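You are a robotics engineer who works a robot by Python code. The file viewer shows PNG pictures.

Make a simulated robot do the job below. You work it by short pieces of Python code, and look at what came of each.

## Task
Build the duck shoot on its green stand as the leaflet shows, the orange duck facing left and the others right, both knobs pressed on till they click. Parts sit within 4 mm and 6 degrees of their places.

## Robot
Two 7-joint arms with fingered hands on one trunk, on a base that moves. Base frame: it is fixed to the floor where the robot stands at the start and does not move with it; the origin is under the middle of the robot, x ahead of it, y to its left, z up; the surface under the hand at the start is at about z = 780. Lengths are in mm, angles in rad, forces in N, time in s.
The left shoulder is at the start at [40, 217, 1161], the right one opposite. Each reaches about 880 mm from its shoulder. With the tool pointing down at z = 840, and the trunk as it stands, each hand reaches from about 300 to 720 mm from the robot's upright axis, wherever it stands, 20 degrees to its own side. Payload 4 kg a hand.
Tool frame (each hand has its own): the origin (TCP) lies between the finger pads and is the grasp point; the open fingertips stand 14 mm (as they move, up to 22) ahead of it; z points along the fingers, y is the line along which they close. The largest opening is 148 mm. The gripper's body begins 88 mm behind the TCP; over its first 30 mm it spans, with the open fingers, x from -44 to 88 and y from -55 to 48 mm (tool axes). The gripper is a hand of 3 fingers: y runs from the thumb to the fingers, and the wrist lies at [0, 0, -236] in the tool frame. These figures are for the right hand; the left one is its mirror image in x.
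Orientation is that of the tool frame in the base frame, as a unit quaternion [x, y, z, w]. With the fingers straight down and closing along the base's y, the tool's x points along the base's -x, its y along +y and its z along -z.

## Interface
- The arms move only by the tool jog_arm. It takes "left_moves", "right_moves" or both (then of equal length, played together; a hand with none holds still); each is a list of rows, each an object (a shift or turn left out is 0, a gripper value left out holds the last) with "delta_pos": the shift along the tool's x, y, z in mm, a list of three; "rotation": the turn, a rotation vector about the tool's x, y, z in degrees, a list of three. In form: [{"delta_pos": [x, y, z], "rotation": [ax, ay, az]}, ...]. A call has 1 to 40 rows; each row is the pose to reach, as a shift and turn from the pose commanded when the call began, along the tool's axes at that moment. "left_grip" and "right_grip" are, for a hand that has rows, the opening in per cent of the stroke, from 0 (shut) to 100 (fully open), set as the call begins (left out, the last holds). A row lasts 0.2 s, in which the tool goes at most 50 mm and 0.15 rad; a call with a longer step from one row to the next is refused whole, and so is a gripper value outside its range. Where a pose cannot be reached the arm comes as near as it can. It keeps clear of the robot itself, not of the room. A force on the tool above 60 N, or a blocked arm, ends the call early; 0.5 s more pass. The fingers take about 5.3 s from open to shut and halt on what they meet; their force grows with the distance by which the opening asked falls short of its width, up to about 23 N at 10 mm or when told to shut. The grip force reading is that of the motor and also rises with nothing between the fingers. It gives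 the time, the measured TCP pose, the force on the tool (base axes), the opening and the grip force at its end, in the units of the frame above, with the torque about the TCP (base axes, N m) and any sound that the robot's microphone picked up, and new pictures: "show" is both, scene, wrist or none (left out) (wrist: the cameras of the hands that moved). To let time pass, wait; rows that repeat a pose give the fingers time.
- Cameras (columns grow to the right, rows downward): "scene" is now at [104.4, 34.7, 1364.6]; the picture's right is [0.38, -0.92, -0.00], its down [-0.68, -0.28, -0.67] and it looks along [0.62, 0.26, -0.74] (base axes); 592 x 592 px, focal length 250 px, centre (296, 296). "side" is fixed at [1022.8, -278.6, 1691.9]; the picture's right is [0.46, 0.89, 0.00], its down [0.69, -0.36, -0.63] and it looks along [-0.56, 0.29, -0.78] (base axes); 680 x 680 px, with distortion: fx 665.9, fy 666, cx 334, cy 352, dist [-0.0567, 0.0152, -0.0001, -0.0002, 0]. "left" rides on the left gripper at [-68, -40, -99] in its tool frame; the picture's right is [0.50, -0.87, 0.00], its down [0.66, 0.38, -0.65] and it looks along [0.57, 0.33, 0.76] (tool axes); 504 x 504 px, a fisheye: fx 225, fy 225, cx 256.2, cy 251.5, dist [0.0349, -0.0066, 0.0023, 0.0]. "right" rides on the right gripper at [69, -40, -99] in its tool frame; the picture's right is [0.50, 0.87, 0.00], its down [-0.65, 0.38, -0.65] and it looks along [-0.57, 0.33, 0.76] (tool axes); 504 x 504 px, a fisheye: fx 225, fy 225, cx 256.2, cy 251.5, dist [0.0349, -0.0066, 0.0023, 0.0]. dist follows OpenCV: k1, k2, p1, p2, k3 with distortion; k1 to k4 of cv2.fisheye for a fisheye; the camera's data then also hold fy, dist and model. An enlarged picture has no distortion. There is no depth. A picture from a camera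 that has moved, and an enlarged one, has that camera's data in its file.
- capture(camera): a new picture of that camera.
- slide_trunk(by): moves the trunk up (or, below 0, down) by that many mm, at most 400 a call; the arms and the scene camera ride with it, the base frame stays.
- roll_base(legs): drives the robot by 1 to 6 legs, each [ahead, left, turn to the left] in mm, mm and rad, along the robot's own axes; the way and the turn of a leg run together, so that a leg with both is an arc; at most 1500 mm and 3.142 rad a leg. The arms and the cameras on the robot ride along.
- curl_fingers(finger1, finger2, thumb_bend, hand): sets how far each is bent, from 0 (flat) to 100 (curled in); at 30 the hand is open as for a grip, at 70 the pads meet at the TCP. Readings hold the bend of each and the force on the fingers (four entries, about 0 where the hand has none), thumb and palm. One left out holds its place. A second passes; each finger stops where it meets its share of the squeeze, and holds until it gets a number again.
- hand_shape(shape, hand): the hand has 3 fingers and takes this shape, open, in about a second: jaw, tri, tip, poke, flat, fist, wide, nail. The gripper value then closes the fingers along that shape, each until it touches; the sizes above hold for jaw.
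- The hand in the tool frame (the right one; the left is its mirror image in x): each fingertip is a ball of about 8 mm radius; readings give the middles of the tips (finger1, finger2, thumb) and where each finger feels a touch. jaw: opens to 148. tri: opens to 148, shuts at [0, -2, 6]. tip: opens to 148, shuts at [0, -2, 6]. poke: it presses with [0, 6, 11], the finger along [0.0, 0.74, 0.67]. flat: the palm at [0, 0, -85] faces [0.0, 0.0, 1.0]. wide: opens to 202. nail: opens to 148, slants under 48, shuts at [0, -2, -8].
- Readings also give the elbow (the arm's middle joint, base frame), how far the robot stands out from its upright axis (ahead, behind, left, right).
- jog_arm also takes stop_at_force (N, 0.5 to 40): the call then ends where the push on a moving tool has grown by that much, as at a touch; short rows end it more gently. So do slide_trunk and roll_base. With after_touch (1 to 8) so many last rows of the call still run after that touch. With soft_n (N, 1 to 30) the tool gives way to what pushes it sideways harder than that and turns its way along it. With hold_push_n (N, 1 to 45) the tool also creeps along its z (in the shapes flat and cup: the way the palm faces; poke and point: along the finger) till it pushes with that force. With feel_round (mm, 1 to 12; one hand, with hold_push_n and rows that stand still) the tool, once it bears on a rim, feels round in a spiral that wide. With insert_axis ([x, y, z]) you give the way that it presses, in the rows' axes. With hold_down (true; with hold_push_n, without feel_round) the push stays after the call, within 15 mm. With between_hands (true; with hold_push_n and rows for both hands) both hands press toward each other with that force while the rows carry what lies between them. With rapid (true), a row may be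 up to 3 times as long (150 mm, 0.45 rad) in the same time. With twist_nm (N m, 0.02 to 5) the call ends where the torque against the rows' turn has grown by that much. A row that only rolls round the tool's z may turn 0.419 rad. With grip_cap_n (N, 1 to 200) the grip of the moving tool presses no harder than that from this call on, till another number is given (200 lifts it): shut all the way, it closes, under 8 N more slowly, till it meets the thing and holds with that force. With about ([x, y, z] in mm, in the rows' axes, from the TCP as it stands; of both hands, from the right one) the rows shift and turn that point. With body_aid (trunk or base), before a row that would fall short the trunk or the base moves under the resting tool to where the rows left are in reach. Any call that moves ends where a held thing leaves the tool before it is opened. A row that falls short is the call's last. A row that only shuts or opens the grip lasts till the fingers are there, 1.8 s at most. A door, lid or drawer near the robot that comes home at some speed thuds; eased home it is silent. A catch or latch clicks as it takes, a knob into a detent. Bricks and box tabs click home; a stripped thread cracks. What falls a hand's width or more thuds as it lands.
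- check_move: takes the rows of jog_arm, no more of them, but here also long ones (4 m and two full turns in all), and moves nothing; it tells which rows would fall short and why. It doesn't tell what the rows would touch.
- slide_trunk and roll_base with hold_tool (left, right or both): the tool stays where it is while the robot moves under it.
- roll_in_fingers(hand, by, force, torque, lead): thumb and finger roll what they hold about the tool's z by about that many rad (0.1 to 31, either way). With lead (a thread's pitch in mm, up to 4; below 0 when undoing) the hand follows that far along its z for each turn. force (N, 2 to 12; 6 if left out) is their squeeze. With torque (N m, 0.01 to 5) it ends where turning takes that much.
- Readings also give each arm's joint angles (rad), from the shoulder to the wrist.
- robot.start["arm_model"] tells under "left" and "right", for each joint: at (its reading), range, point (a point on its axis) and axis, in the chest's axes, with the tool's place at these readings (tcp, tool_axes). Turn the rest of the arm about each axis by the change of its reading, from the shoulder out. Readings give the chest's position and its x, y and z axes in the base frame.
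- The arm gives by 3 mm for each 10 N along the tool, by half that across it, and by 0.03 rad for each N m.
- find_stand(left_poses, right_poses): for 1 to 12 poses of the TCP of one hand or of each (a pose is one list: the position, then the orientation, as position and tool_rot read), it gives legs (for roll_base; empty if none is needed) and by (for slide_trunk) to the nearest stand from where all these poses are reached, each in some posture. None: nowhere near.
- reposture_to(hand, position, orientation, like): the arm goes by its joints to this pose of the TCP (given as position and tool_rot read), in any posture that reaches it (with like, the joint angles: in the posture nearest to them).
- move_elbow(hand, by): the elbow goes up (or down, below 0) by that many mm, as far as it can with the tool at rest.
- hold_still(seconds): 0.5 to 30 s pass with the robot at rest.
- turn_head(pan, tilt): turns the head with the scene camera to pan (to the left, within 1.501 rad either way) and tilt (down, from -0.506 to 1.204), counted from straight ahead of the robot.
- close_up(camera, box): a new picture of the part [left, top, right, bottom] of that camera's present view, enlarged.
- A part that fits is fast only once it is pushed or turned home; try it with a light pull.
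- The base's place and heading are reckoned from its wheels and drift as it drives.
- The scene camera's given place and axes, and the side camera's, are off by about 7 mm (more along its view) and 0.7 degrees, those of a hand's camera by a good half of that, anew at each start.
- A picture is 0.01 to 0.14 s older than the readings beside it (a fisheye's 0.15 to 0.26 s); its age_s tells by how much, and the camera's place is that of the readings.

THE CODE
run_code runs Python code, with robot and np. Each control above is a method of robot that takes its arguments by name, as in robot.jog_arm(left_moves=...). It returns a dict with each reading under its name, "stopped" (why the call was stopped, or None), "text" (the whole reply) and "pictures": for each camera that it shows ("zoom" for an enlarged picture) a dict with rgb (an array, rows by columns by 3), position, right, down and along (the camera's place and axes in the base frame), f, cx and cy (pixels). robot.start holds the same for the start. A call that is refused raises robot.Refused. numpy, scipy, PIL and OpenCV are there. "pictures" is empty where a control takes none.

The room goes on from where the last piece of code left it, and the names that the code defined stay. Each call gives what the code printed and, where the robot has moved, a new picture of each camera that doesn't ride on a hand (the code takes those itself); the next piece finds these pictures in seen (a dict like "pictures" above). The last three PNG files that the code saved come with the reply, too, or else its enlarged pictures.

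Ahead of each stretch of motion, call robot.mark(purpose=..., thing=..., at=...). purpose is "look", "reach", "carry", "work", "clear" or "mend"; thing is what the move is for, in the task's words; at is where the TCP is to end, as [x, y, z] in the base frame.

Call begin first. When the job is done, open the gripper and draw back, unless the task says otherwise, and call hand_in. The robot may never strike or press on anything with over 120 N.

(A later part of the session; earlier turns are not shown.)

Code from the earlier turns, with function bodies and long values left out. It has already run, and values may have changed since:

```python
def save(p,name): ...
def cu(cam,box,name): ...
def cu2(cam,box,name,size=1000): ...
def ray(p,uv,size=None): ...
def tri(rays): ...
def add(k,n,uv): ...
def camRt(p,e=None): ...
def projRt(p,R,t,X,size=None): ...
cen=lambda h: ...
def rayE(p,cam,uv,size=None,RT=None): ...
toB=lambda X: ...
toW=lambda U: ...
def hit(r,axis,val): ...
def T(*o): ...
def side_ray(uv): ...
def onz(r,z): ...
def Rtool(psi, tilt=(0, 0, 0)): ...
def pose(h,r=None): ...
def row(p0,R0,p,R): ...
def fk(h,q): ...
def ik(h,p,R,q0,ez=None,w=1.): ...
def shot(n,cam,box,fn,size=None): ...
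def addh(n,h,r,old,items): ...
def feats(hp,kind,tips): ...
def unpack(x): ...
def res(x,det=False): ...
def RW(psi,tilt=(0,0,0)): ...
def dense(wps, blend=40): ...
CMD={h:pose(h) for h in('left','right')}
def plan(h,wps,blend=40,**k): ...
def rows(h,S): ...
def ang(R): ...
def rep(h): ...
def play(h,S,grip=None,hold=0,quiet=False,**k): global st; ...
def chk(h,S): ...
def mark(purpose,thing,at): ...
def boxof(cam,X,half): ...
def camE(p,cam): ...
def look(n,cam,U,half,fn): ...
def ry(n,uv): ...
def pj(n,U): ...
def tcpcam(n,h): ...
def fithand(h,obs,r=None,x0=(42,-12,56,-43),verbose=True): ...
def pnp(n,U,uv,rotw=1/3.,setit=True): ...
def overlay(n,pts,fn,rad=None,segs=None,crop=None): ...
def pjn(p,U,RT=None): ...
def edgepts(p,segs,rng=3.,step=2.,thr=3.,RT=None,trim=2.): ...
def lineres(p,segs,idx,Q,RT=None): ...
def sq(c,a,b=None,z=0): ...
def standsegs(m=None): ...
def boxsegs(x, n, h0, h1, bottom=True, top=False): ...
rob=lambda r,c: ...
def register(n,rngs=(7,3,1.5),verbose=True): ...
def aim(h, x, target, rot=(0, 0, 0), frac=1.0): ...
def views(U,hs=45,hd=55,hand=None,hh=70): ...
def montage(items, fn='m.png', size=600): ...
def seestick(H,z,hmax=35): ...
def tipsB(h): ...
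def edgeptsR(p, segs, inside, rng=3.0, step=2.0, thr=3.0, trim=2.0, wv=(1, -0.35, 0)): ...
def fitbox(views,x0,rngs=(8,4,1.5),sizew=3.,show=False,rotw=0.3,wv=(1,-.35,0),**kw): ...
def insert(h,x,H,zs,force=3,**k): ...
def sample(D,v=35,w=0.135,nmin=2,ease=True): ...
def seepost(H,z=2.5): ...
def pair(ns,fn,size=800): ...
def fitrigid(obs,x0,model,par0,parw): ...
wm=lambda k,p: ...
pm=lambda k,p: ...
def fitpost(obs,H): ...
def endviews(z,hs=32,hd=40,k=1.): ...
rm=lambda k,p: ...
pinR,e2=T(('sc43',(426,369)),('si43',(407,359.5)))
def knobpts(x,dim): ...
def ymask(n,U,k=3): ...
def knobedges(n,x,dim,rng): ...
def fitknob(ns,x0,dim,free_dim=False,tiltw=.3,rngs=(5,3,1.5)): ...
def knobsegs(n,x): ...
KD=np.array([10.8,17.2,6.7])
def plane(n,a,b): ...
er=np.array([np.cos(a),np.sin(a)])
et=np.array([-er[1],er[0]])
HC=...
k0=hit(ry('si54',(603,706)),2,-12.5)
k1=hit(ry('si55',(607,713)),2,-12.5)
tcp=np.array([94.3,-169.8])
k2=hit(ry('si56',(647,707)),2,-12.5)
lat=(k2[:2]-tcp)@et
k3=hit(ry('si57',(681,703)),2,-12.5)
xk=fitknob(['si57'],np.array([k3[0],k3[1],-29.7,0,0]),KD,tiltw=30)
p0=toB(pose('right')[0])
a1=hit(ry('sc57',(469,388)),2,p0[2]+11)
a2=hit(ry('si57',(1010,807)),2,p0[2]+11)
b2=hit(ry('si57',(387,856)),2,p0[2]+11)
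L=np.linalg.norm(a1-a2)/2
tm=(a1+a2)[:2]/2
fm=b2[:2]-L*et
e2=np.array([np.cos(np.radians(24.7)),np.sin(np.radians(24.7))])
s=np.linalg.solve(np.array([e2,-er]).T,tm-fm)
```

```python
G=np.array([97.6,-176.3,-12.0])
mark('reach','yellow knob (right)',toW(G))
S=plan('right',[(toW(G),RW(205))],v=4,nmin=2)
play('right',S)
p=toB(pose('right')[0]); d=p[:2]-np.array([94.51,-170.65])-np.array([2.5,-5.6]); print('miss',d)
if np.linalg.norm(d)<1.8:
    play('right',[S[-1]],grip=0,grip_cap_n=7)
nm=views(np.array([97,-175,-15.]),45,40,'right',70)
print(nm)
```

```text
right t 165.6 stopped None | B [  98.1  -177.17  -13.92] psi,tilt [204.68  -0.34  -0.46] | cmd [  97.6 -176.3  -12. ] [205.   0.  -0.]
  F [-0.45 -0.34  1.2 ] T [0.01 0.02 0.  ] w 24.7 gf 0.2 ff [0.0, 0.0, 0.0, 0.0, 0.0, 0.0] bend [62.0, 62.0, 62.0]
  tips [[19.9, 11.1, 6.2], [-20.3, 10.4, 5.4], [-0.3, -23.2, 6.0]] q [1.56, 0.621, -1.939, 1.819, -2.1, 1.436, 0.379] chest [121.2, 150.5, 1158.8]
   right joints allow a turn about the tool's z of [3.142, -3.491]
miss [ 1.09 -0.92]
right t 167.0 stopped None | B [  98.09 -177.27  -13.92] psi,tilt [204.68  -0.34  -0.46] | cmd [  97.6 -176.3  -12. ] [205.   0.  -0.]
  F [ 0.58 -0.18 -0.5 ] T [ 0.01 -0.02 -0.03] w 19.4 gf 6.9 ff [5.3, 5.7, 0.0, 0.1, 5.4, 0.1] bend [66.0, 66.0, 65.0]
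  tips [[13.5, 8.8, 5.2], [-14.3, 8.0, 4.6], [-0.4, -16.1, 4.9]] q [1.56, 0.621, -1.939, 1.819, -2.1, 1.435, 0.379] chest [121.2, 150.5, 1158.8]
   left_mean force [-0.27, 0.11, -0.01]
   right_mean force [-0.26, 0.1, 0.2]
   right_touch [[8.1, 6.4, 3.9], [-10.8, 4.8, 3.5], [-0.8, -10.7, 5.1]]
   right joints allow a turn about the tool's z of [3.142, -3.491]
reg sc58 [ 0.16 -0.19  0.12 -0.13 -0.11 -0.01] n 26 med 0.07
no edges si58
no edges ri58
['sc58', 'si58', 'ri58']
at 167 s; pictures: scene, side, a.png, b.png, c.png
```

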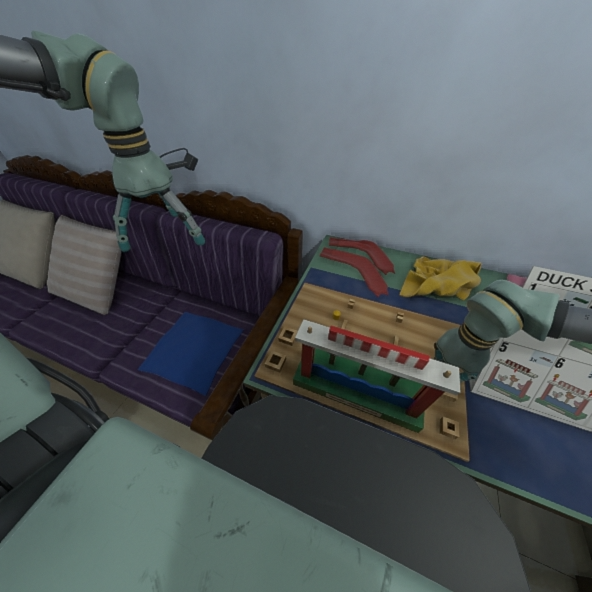

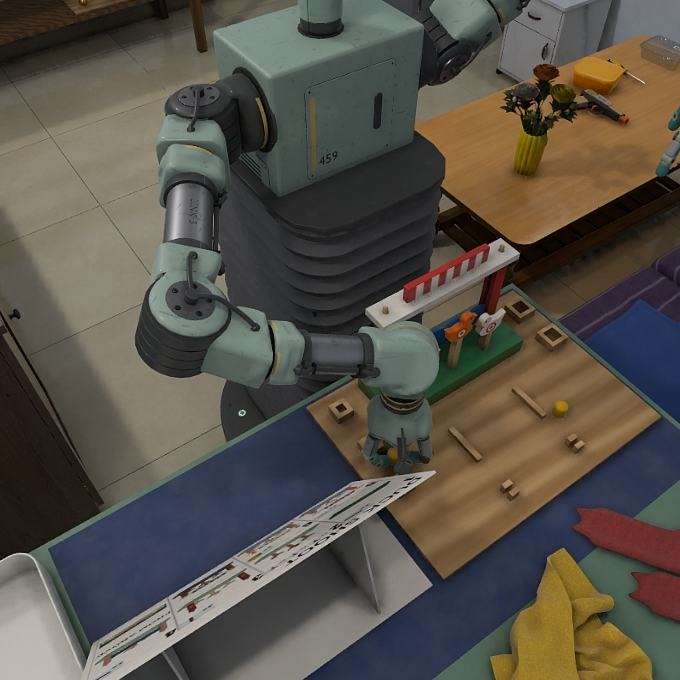

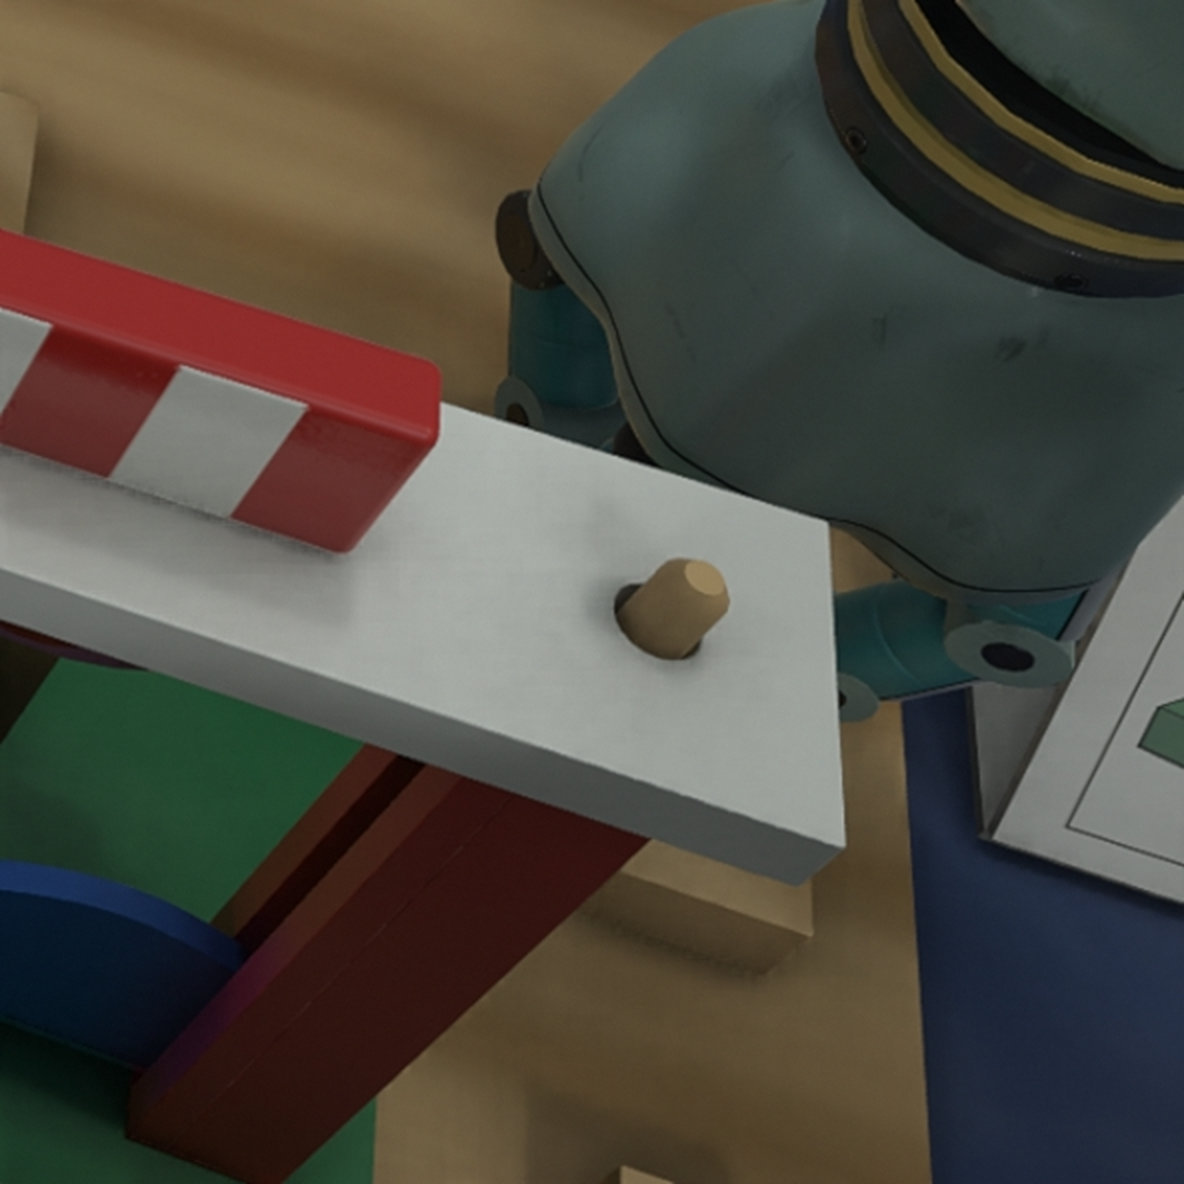

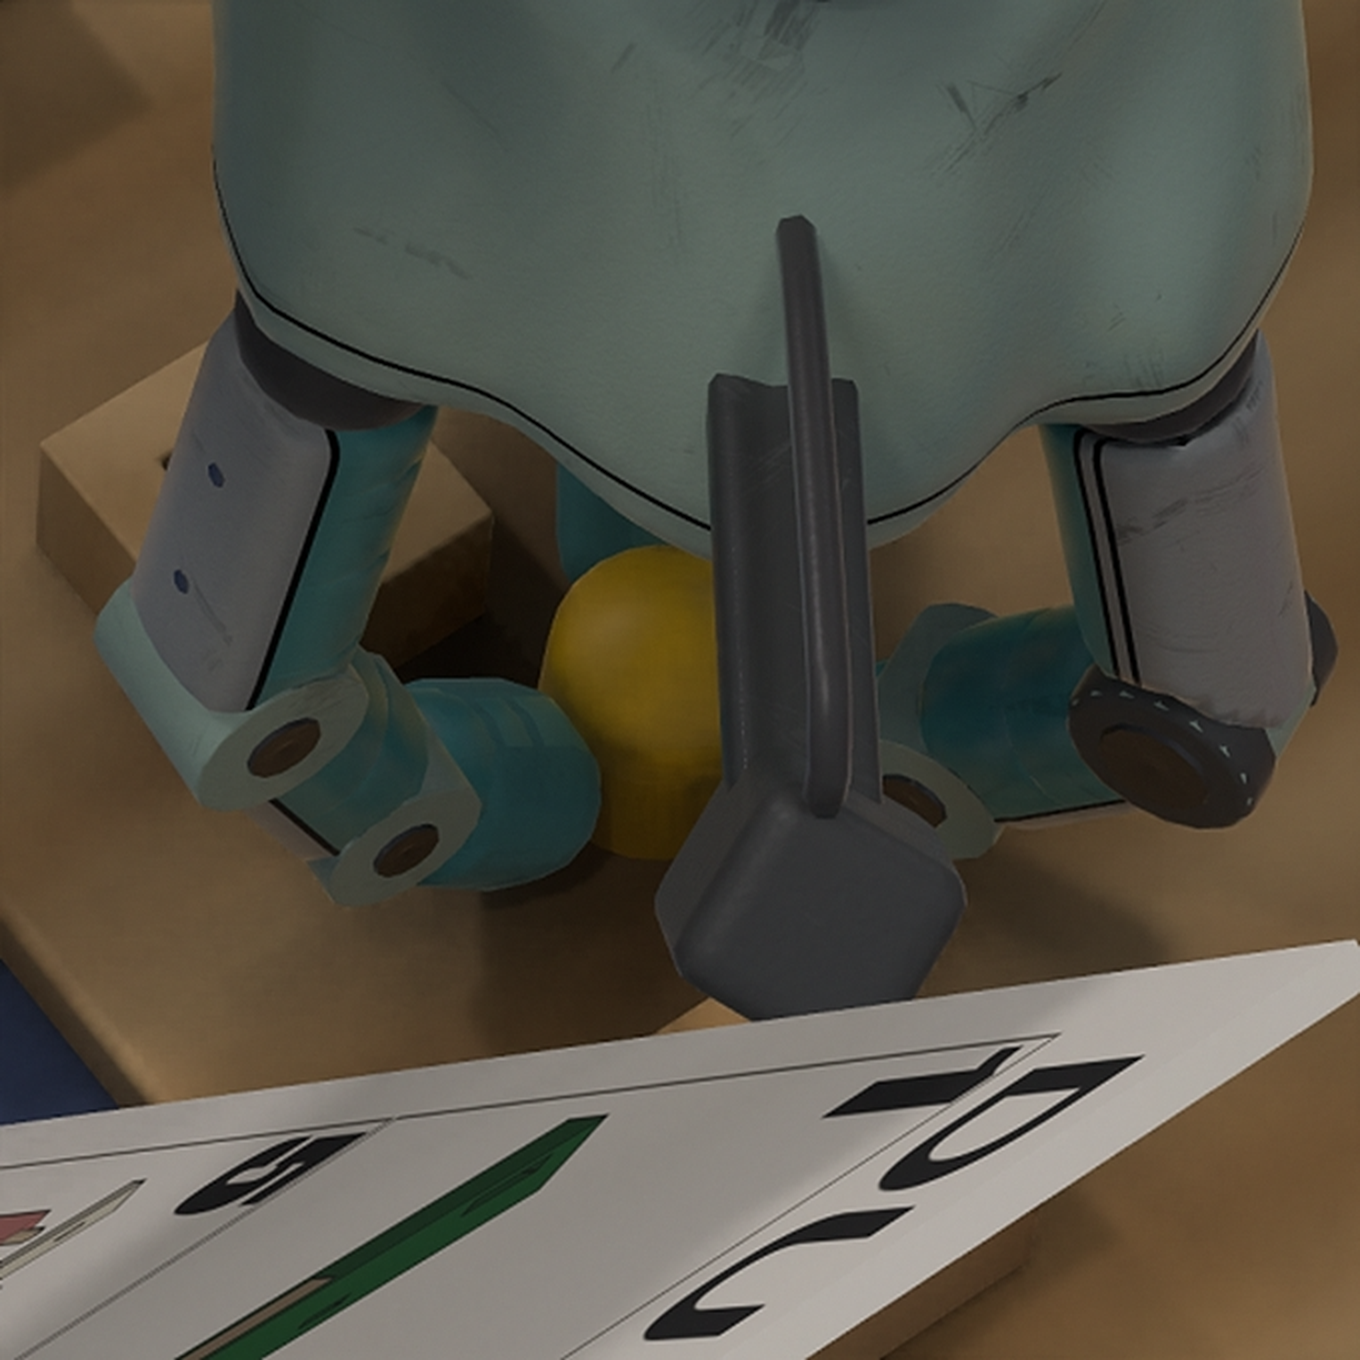

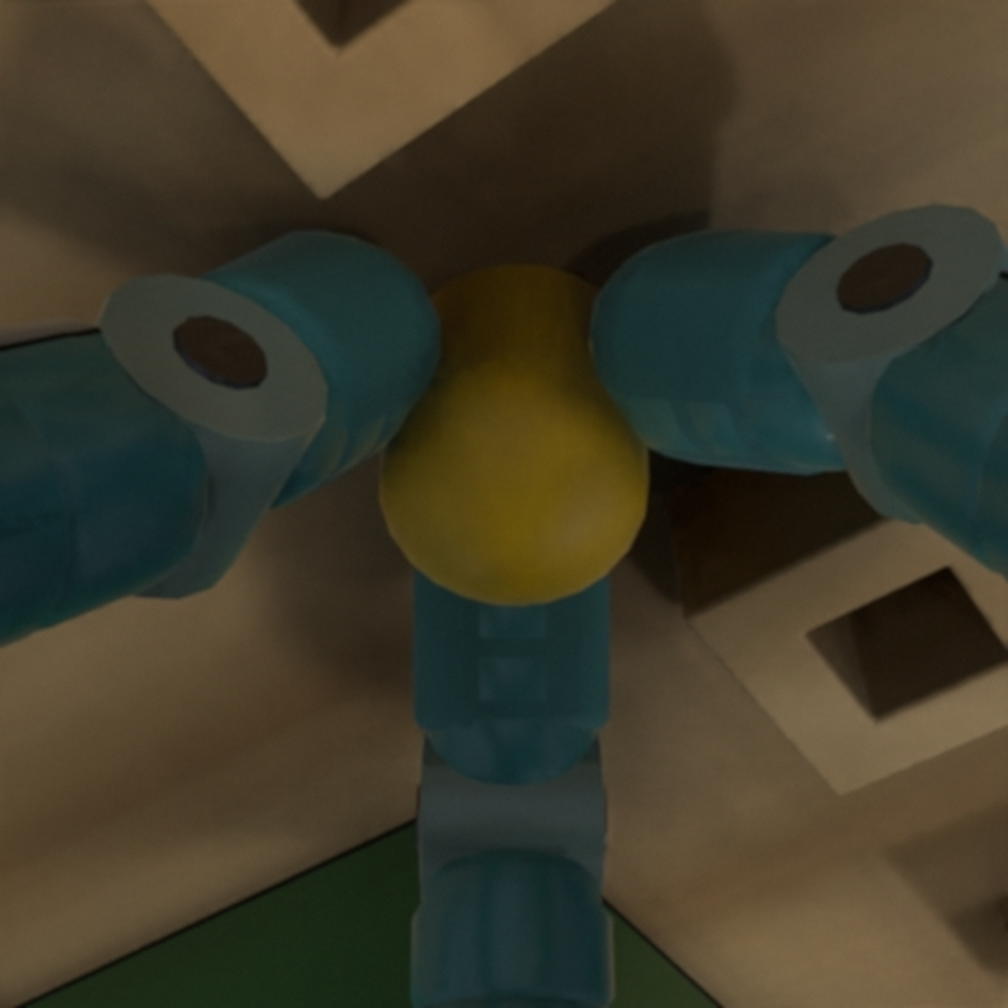

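```python
play('right',[CMD['right']],grip=0,grip_cap_n=18)
n1=look('pRs','scene',pinR,20,'a.png'); n2=look('pRd','side',pinR,24,'b.png'); n3=look('kref','right',toB(pose('right')[0])+[0,0,-4],55,'c.png')
print(n1,n2,n3)
```

```text
[116, 134, 124],
        [118, 135, 125],
        ...,
        [119, 134, 125],
        [119, 134, 125],
        [118, 134, 125]]], shape=(680, 680, 3), dtype=uint8), 'RT': (array([[ 0.46,  0.69, -0.56],
       [ 0.89, -0.36,  0.28],
       [-0.01, -0.63, -0.78]]), array([1029.26, -273.44, 1693.81])), 'st': {'stopped': None, 'text': "clock: 167.5\nleft_position: [476.8, 663.6, 1074.2]\nleft_tool_rot: [-0.064, 0.998, -0.002, -0.001]\nleft_ft_force: [0.4, -0.2, -0.3]\nleft_mean force: [0.01, 0.1, 0.1]\nleft_wrist_torque: [0.01, 0.0, 0.03]\nleft_gripper_width: 147.8\nleft_grip_force: 0.0\nleft_shape: jaw\nleft_bend: [30.0, 30.0, 30.0]\nleft_finger forces: [0.0, 0.0, 0.1, 0.0, 0.0, 0.0]\nleft_fingertips: [[-71.5, 40.5, 6.1], [71.0, 40.7, 6.3], [0.0, -82.4, 6.3]]\nleft_joint angles: [-0.346, 2.241, 0.192, 1.693, -1.41, 1.552, -1.805]\nleft_elbow: [199.4, 661.8, 1366.9]\nright_position: [612.6, 38.0, 807.2]\nright_tool_rot: [0.875, -0.484, 0.005, 0.0]\nright_ft_force: [0.1, 0.6, 0.6]\nright_mean force: [-0.54, -0.15, 0.22]\nright_wrist_torque: [0.02, -0.01, 0.0]\nright_gripper_width: 19.4\nright_grip_force: 18.5\nright_shape: jaw\nright_bend: [67.0, 66.0, 65.0]\nright_finger forces: [14.1, 15.8, 0.0, 0.0, 14.4, 0.0]\nright_fingertips: [[13.3, 6.7, 4.5], [-14.3, 8.0, 4.6], [0.3, -15.1, 4.8]]\nright_touch: [[8.8, 5.0, 4.4], [-9.6, 4.4, 4.3], [-1.3, -11.2, 4.6]]\nright_joint angles: [1.56, 0.621, -1.939, 1.819, -2.1, 1.436, 0.379]\nright_elbow: [520.7, -210.6, 1147.4]\nright joints allow a turn about the tool's z of: [3.142, -3.491]\ntrunk travel left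 (down, up): [-331.0, 175.0]\nrobot x, y, heading: [118.4, 148.7, 0.126]\nstands out: [567.0, 276.0, 575.0, 479.0]\nchest position: [121.2, 150.5, 1158.8]\nchest axes: [[0.9917, 0.1282, -0.0041], [-0.1282, 0.9918, -0.0009], [0.0039, 0.0015, 1.0]]\nhead pan, tilt: [0.394, 0.826]", 'clock': 167.5, 'left_position': [476.8, 663.6, 1074.2], 'left_tool_rot': [-0.064, 0.998, -0.002, -0.001], 'left_ft_force': [0.4, -0.2, -0.3], 'left_mean force': [0.01, 0.1, 0.1], 'left_wrist_torque': [0.01, 0.0, 0.03], 'left_gripper_width': 147.8, 'left_grip_force': 0.0, 'left_shape': 'jaw', 'left_bend': [30.0, 30.0, 30.0], 'left_finger forces': [0.0, 0.0, 0.1, 0.0, 0.0, 0.0], 'left_fingertips': [[-71.5, 40.5, 6.1], [71.0, 40.7, 6.3], [0.0, -82.4, 6.3]], 'left_joint angles': [-0.346, 2.241, 0.192, 1.693, -1.41, 1.552, -1.805], 'left_elbow': [199.4, 661.8, 1366.9], 'right_position': [612.6, 38.0, 807.2], 'right_tool_rot': [0.875, -0.484, 0.005, 0.0], 'right_ft_force': [0.1, 0.6, 0.6], 'right_mean force': [-0.54, -0.15, 0.22], 'right_wrist_torque': [0.02, -0.01, 0.0], 'right_gripper_width': 19.4, 'right_grip_force': 18.5, 'right_shape': 'jaw', 'right_bend': [67.0, 66.0, 65.0], 'right_finger forces': [14.1, 15.8, 0.0, 0.0, 14.4, 0.0], 'right_fingertips': [[13.3, 6.7, 4.5], [-14.3, 8.0, 4.6], [0.3, -15.1, 4.8]], 'right_touch': [[8.8, 5.0, 4.4], [-9.6, 4.4, 4.3], [-1.3, -11.2, 4.6]], 'right_joint angles': [1.56, 0.621, -1.939, 1.819, -2.1, 1.436, 0.379], 'right_elbow': [520.7, -210.6, 1147.4], "right joints allow a turn about the tool's z of": [3.142, -3.491], 'trunk travel left (down, up)': [-331.0, 175.0], 'robot x, y, heading': [118.4, 148.7, 0.126], 'stands out': [567.0, 276.0, 575.0, 479.0], 'chest position': [121.2, 150.5, 1158.8], 'chest axes': [[0.9917, 0.1282, -0.0041], [-0.1282, 0.9918, -0.0009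], [0.0039, 0.0015, 1.0]], 'head pan, tilt': [0.394, 0.826], 'pictures': {}}} {'position': array([681.2,   1.5, 906.1]), 'right': array([-0.47, -0.88,  0.  ]), 'down': array([-0.67,  0.36,  0.65]), 'along': array([-0.57,  0.3 , -0.76]), 'f': 984.2, 'cx': 243.3, 'cy': 306.2, 'age_s': 0.218, 'rgb': array([[[ 74,  62,  42],
        [ 77,  65,  45],
        [ 78,  66,  46],
        ...,
        [102,  85,  61],
        [101,  84,  60],
        [101,  83,  60]],

       [[ 78,  65,  45],
        [ 79,  66,  46],
        [ 78,  65,  46],
        ...,
        [102,  85,  61],
        [100,  83,  59],
        [102,  84,  61]],

       [[ 78,  65,  45],
        [ 78,  64,  45],
        [ 78,  64,  45],
        ...,
        [101,  83,  60],
        [ 99,  82,  58],
        [100,  83,  59]],

       ...,

       [[ 84,  68,  44],
        [ 84,  68,  45],
        [ 83,  66,  43],
        ...,
        [ 98,  78,  52],
        [ 96,  76,  51],
        [ 97,  76,  51]],

       [[ 83,  68,  44],
        [ 83,  67,  44],
        [ 82,  66,  43],
        ...,
        [ 97,  78,  52],
        [ 95,  75,  51],
        [ 96,  76,  52]],

       [[ 84,  69,  44],
        [ 86,  70,  46],
        [ 84,  68,  45],
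        ...,
        [ 96,  77,  51],
        [ 96,  76,  51],
        [ 96,  76,  52]]], shape=(504, 504, 3), dtype=uint8), 'RT': (array([[-0.47, -0.67, -0.58],
       [-0.88,  0.36,  0.3 ],
       [ 0.01,  0.65, -0.76]]), array([680.56,   3.76, 901.95])), 'st': {'stopped': None, 'text': "clock: 167.5\nleft_position: [476.8, 663.6, 1074.2]\nleft_tool_rot: [-0.064, 0.998, -0.002, -0.001]\nleft_ft_force: [0.4, -0.2, -0.3]\nleft_mean force: [0.01, 0.1, 0.1]\nleft_wrist_torque: [0.01, 0.0, 0.03]\nleft_gripper_width: 147.8\nleft_grip_force: 0.0\nleft_shape: jaw\nleft_bend: [30.0, 30.0, 30.0]\nleft_finger forces: [0.0, 0.0, 0.1, 0.0, 0.0, 0.0]\nleft_fingertips: [[-71.5, 40.5, 6.1], [71.0, 40.7, 6.3], [0.0, -82.4, 6.3]]\nleft_joint angles: [-0.346, 2.241, 0.192, 1.693, -1.41, 1.552, -1.805]\nleft_elbow: [199.4, 661.8, 1366.9]\nright_position: [612.6, 38.0, 807.2]\nright_tool_rot: [0.875, -0.484, 0.005, 0.0]\nright_ft_force: [0.1, 0.6, 0.6]\nright_mean force: [-0.54, -0.15, 0.22]\nright_wrist_torque: [0.02, -0.01, 0.0]\nright_gripper_width: 19.4\nright_grip_force: 18.5\nright_shape: jaw\nright_bend: [67.0, 66.0, 65.0]\nright_finger forces: [14.1, 15.8, 0.0, 0.0, 14.4, 0.0]\nright_fingertips: [[13.3, 6.7, 4.5], [-14.3, 8.0, 4.6], [0.3, -15.1, 4.8]]\nright_touch: [[8.8, 5.0, 4.4], [-9.6, 4.4, 4.3], [-1.3, -11.2, 4.6]]\nright_joint angles: [1.56, 0.621, -1.939, 1.819, -2.1, 1.436, 0.379]\nright_elbow: [520.7, -210.6, 1147.4]\nright joints allow a turn about the tool's z of: [3.142, -3.491]\ntrunk travel left (down, up): [-331.0, 175.0]\nrobot x, y, heading: [118.4, 148.7, 0.126]\nstands out: [567.0, 276.0, 575.0, 479.0]\nchest position: [121.2, 150.5, 1158.8]\nchest axes: [[0.9917, 0.1282, -0.0041], [-0.1282, 0.9918, -0.0009], [0.0039, 0.0015, 1.0]]\nhead pan, tilt: [0.394, 0.826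]", 'clock': 167.5, 'left_position': [476.8, 663.6, 1074.2], 'left_tool_rot': [-0.064, 0.998, -0.002, -0.001], 'left_ft_force': [0.4, -0.2, -0.3], 'left_mean force': [0.01, 0.1, 0.1], 'left_wrist_torque': [0.01, 0.0, 0.03], 'left_gripper_width': 147.8, 'left_grip_force': 0.0, 'left_shape': 'jaw', 'left_bend': [30.0, 30.0, 30.0], 'left_finger forces': [0.0, 0.0, 0.1, 0.0, 0.0, 0.0], 'left_fingertips': [[-71.5, 40.5, 6.1], [71.0, 40.7, 6.3], [0.0, -82.4, 6.3]], 'left_joint angles': [-0.346, 2.241, 0.192, 1.693, -1.41, 1.552, -1.805], 'left_elbow': [199.4, 661.8, 1366.9], 'right_position': [612.6, 38.0, 807.2], 'right_tool_rot': [0.875, -0.484, 0.005, 0.0], 'right_ft_force': [0.1, 0.6, 0.6], 'right_mean force': [-0.54, -0.15, 0.22], 'right_wrist_torque': [0.02, -0.01, 0.0], 'right_gripper_width': 19.4, 'right_grip_force': 18.5, 'right_shape': 'jaw', 'right_bend': [67.0, 66.0, 65.0], 'right_finger forces': [14.1, 15.8, 0.0, 0.0, 14.4, 0.0], 'right_fingertips': [[13.3, 6.7, 4.5], [-14.3, 8.0, 4.6], [0.3, -15.1, 4.8]], 'right_touch': [[8.8, 5.0, 4.4], [-9.6, 4.4, 4.3], [-1.3, -11.2, 4.6]], 'right_joint angles': [1.56, 0.621, -1.939, 1.819, -2.1, 1.436, 0.379], 'right_elbow': [520.7, -210.6, 1147.4], "right joints allow a turn about the tool's z of": [3.142, -3.491], 'trunk travel left (down, up)': [-331.0, 175.0], 'robot x, y, heading': [118.4, 148.7, 0.126], 'stands out': [567.0, 276.0, 575.0, 479.0], 'chest position': [121.2, 150.5, 1158.8], 'chest axes': [[0.9917, 0.1282, -0.0041], [-0.1282, 0.9918, -0.0009], [0.0039, 0.0015, 1.0]], 'head pan, tilt': [0.394, 0.826], 'pictures': {}}}
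at 168 s; pictures: scene, side, a.png, b.png, c.png
```

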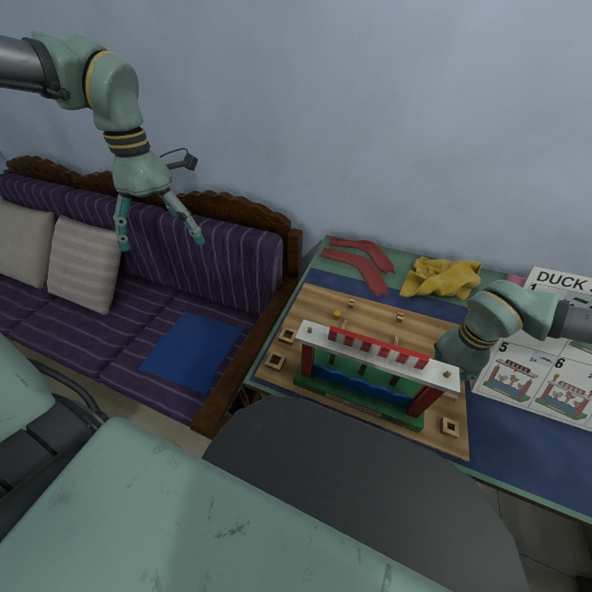

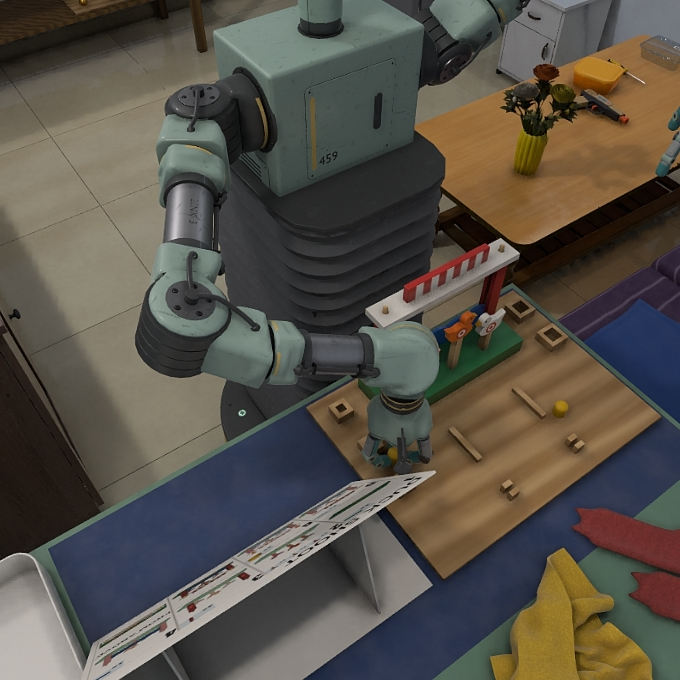

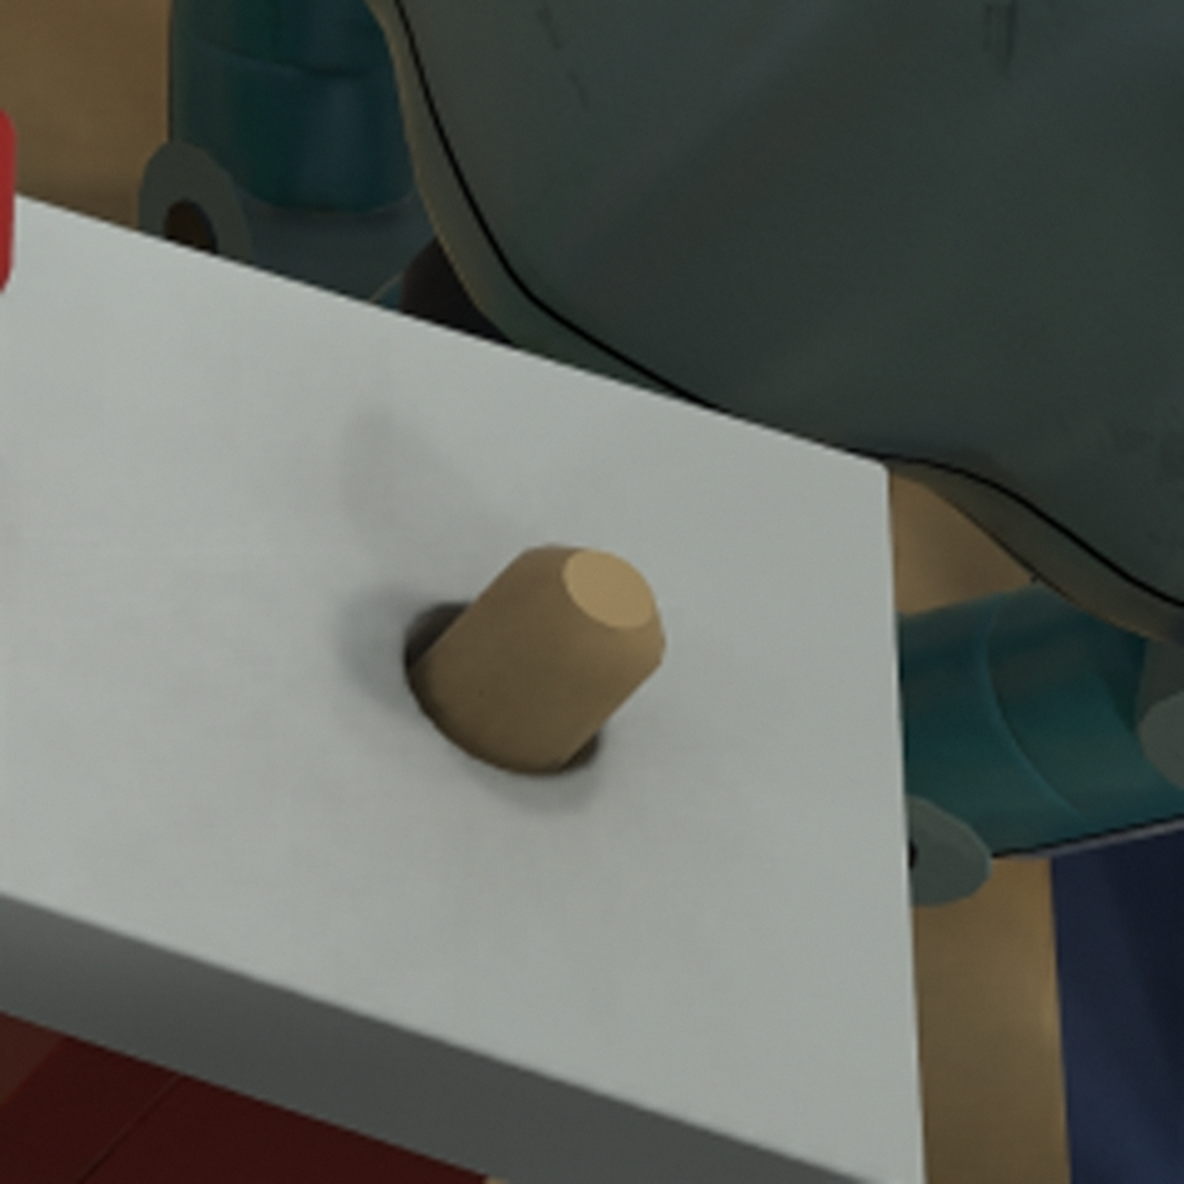

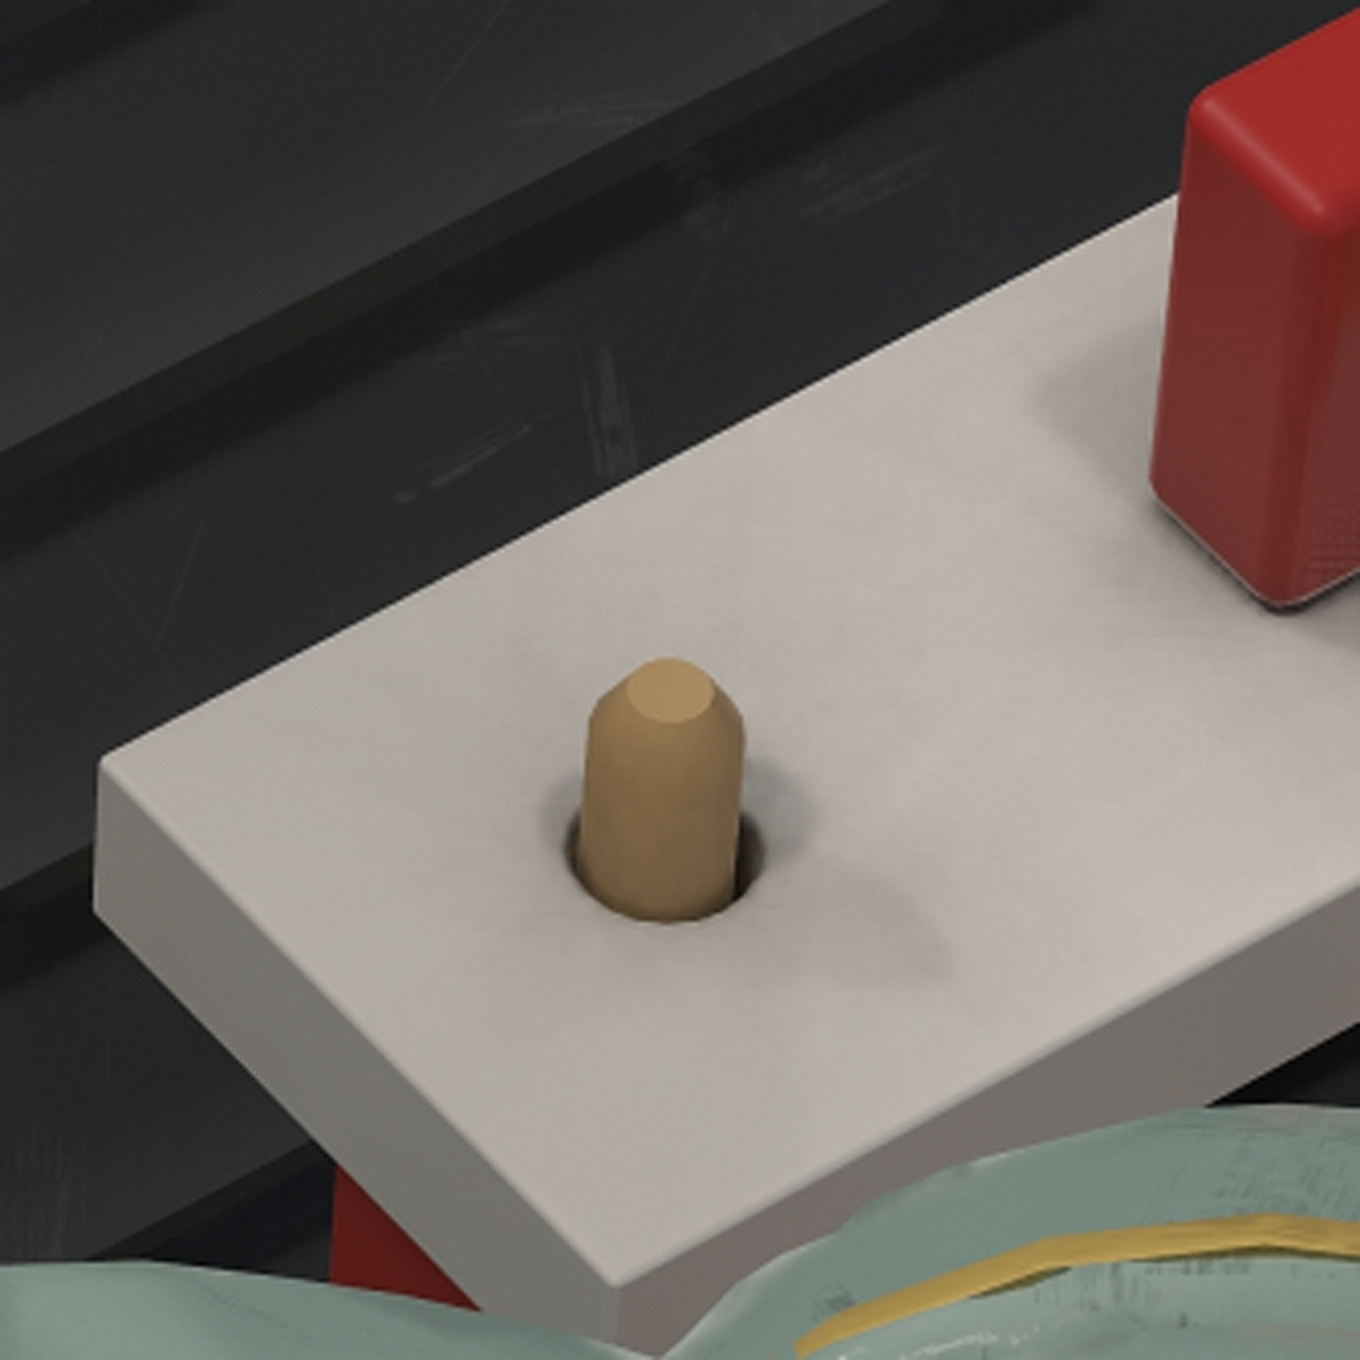

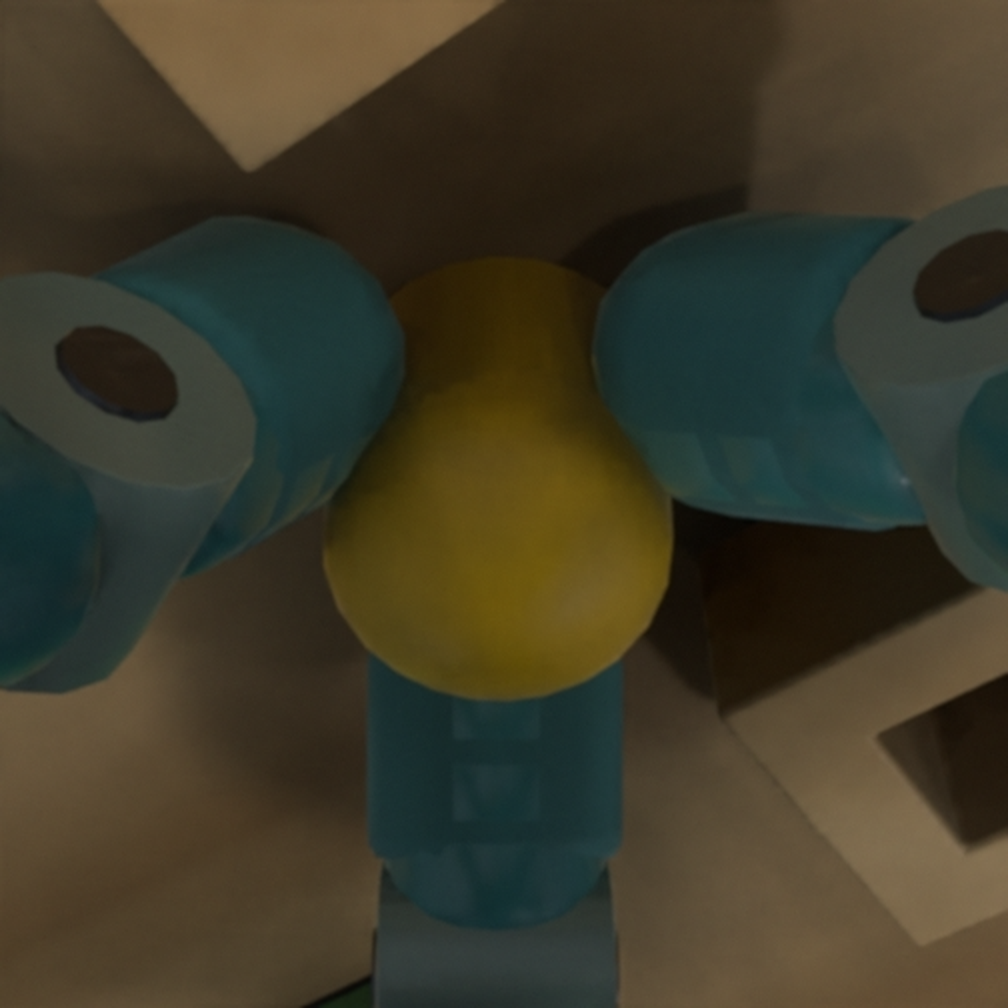

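```python
pr,e=T(('pRs',(609,588)),('pRd',(670,690))); print(pr,e,pinR)
print('corner',T(('pRs',(888,464)),('pRd',(617,1287))))
pinR=pr
Tg=np.array([pinR[0],pinR[1]-0.6,pinR[2]+16+9])
S=plan('right',[(toW([98,-166,0]),RW(205)),(toW([97,-148,60]),RW(203)),(toW([80,-130,205]),RW(192)),(toW([Tg[0]+8,Tg[1]-1,Tg[2]+14]),RW(186)),(toW(Tg),RW(186))],blend=35,v=24)
print(len(S),chk('right',S)[:200]); print(np.round([toB(s[0]) for s in S]))
mark('carry','yellow knob (right)',toW([Tg[0],Tg[1],178]))
play('right',S)
nm=views(pinR+[0,0,12],28,34,'right',60)
print(nm)
```

```text
[ -23.31 -114.72  174.46] [0.16 0.16] [ -23.14 -114.38  174.25]
corner (array([  -1.18, -134.18,  162.19]), array([0.07, 0.07]))
16 every row is in reach
right fingertips at the last pose, as now bent (base frame): [[478.0, 70.0, 1013.0], [471.0, 96.0, 1013.0], [497.0, 87.0, 1013.0]]
[[  98. -171.   -5.]
 [  98. -163.   12.]
 [  97. -156.   33.]
 [  97. -150.   56.]
 [  95. -146.   78.]
 [  92. -143.  100.]
 [  90. -140.  123.]
 [  87. -137.  145.]
 [  84. -135.  168.]
 [  78. -131.  190.]
 [  62. -128.  204.]
 [  40. -124.  209.]
 [  17. -121.  211.]
 [  -5. -118.  212.]
 [ -19. -116.  206.]
 [ -23. -115.  199.]]
right t 171.2 stopped None | B [ -25.01 -115.85  198.58] psi,tilt [185.98  -0.17  -0.48] | cmd [ -23.31 -115.32  199.46] [186.   0.   0.]
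  F [ 0.72 -0.7  -1.3 ] T [ 0.01 -0.01  0.01] w 18.8 gf 17.6 ff [14.6, 17.2, 0.0, 0.0, 15.7, 0.0] bend [67.0, 66.0, 65.0]
  tips [[13.3, 6.7, 4.5], [-14.3, 6.8, 4.4], [0.3, -15.1, 4.8]] q [1.92, 0.583, -1.627, 2.26, -1.836, 1.806, 0.986] chest [120.9, 150.7, 1158.8]
   right_touch [[7.6, 6.1, 4.3], [-9.7, 4.8, 3.6], [-1.0, -10.2, 4.6]]
   right joints allow a turn about the tool's z of [2.094, -4.014]
no edges sc59
no edges si59
no edges ri59
['sc59', 'si59', 'ri59']
at 171 s; pictures: scene, side, a.png, b.png, c.png
```

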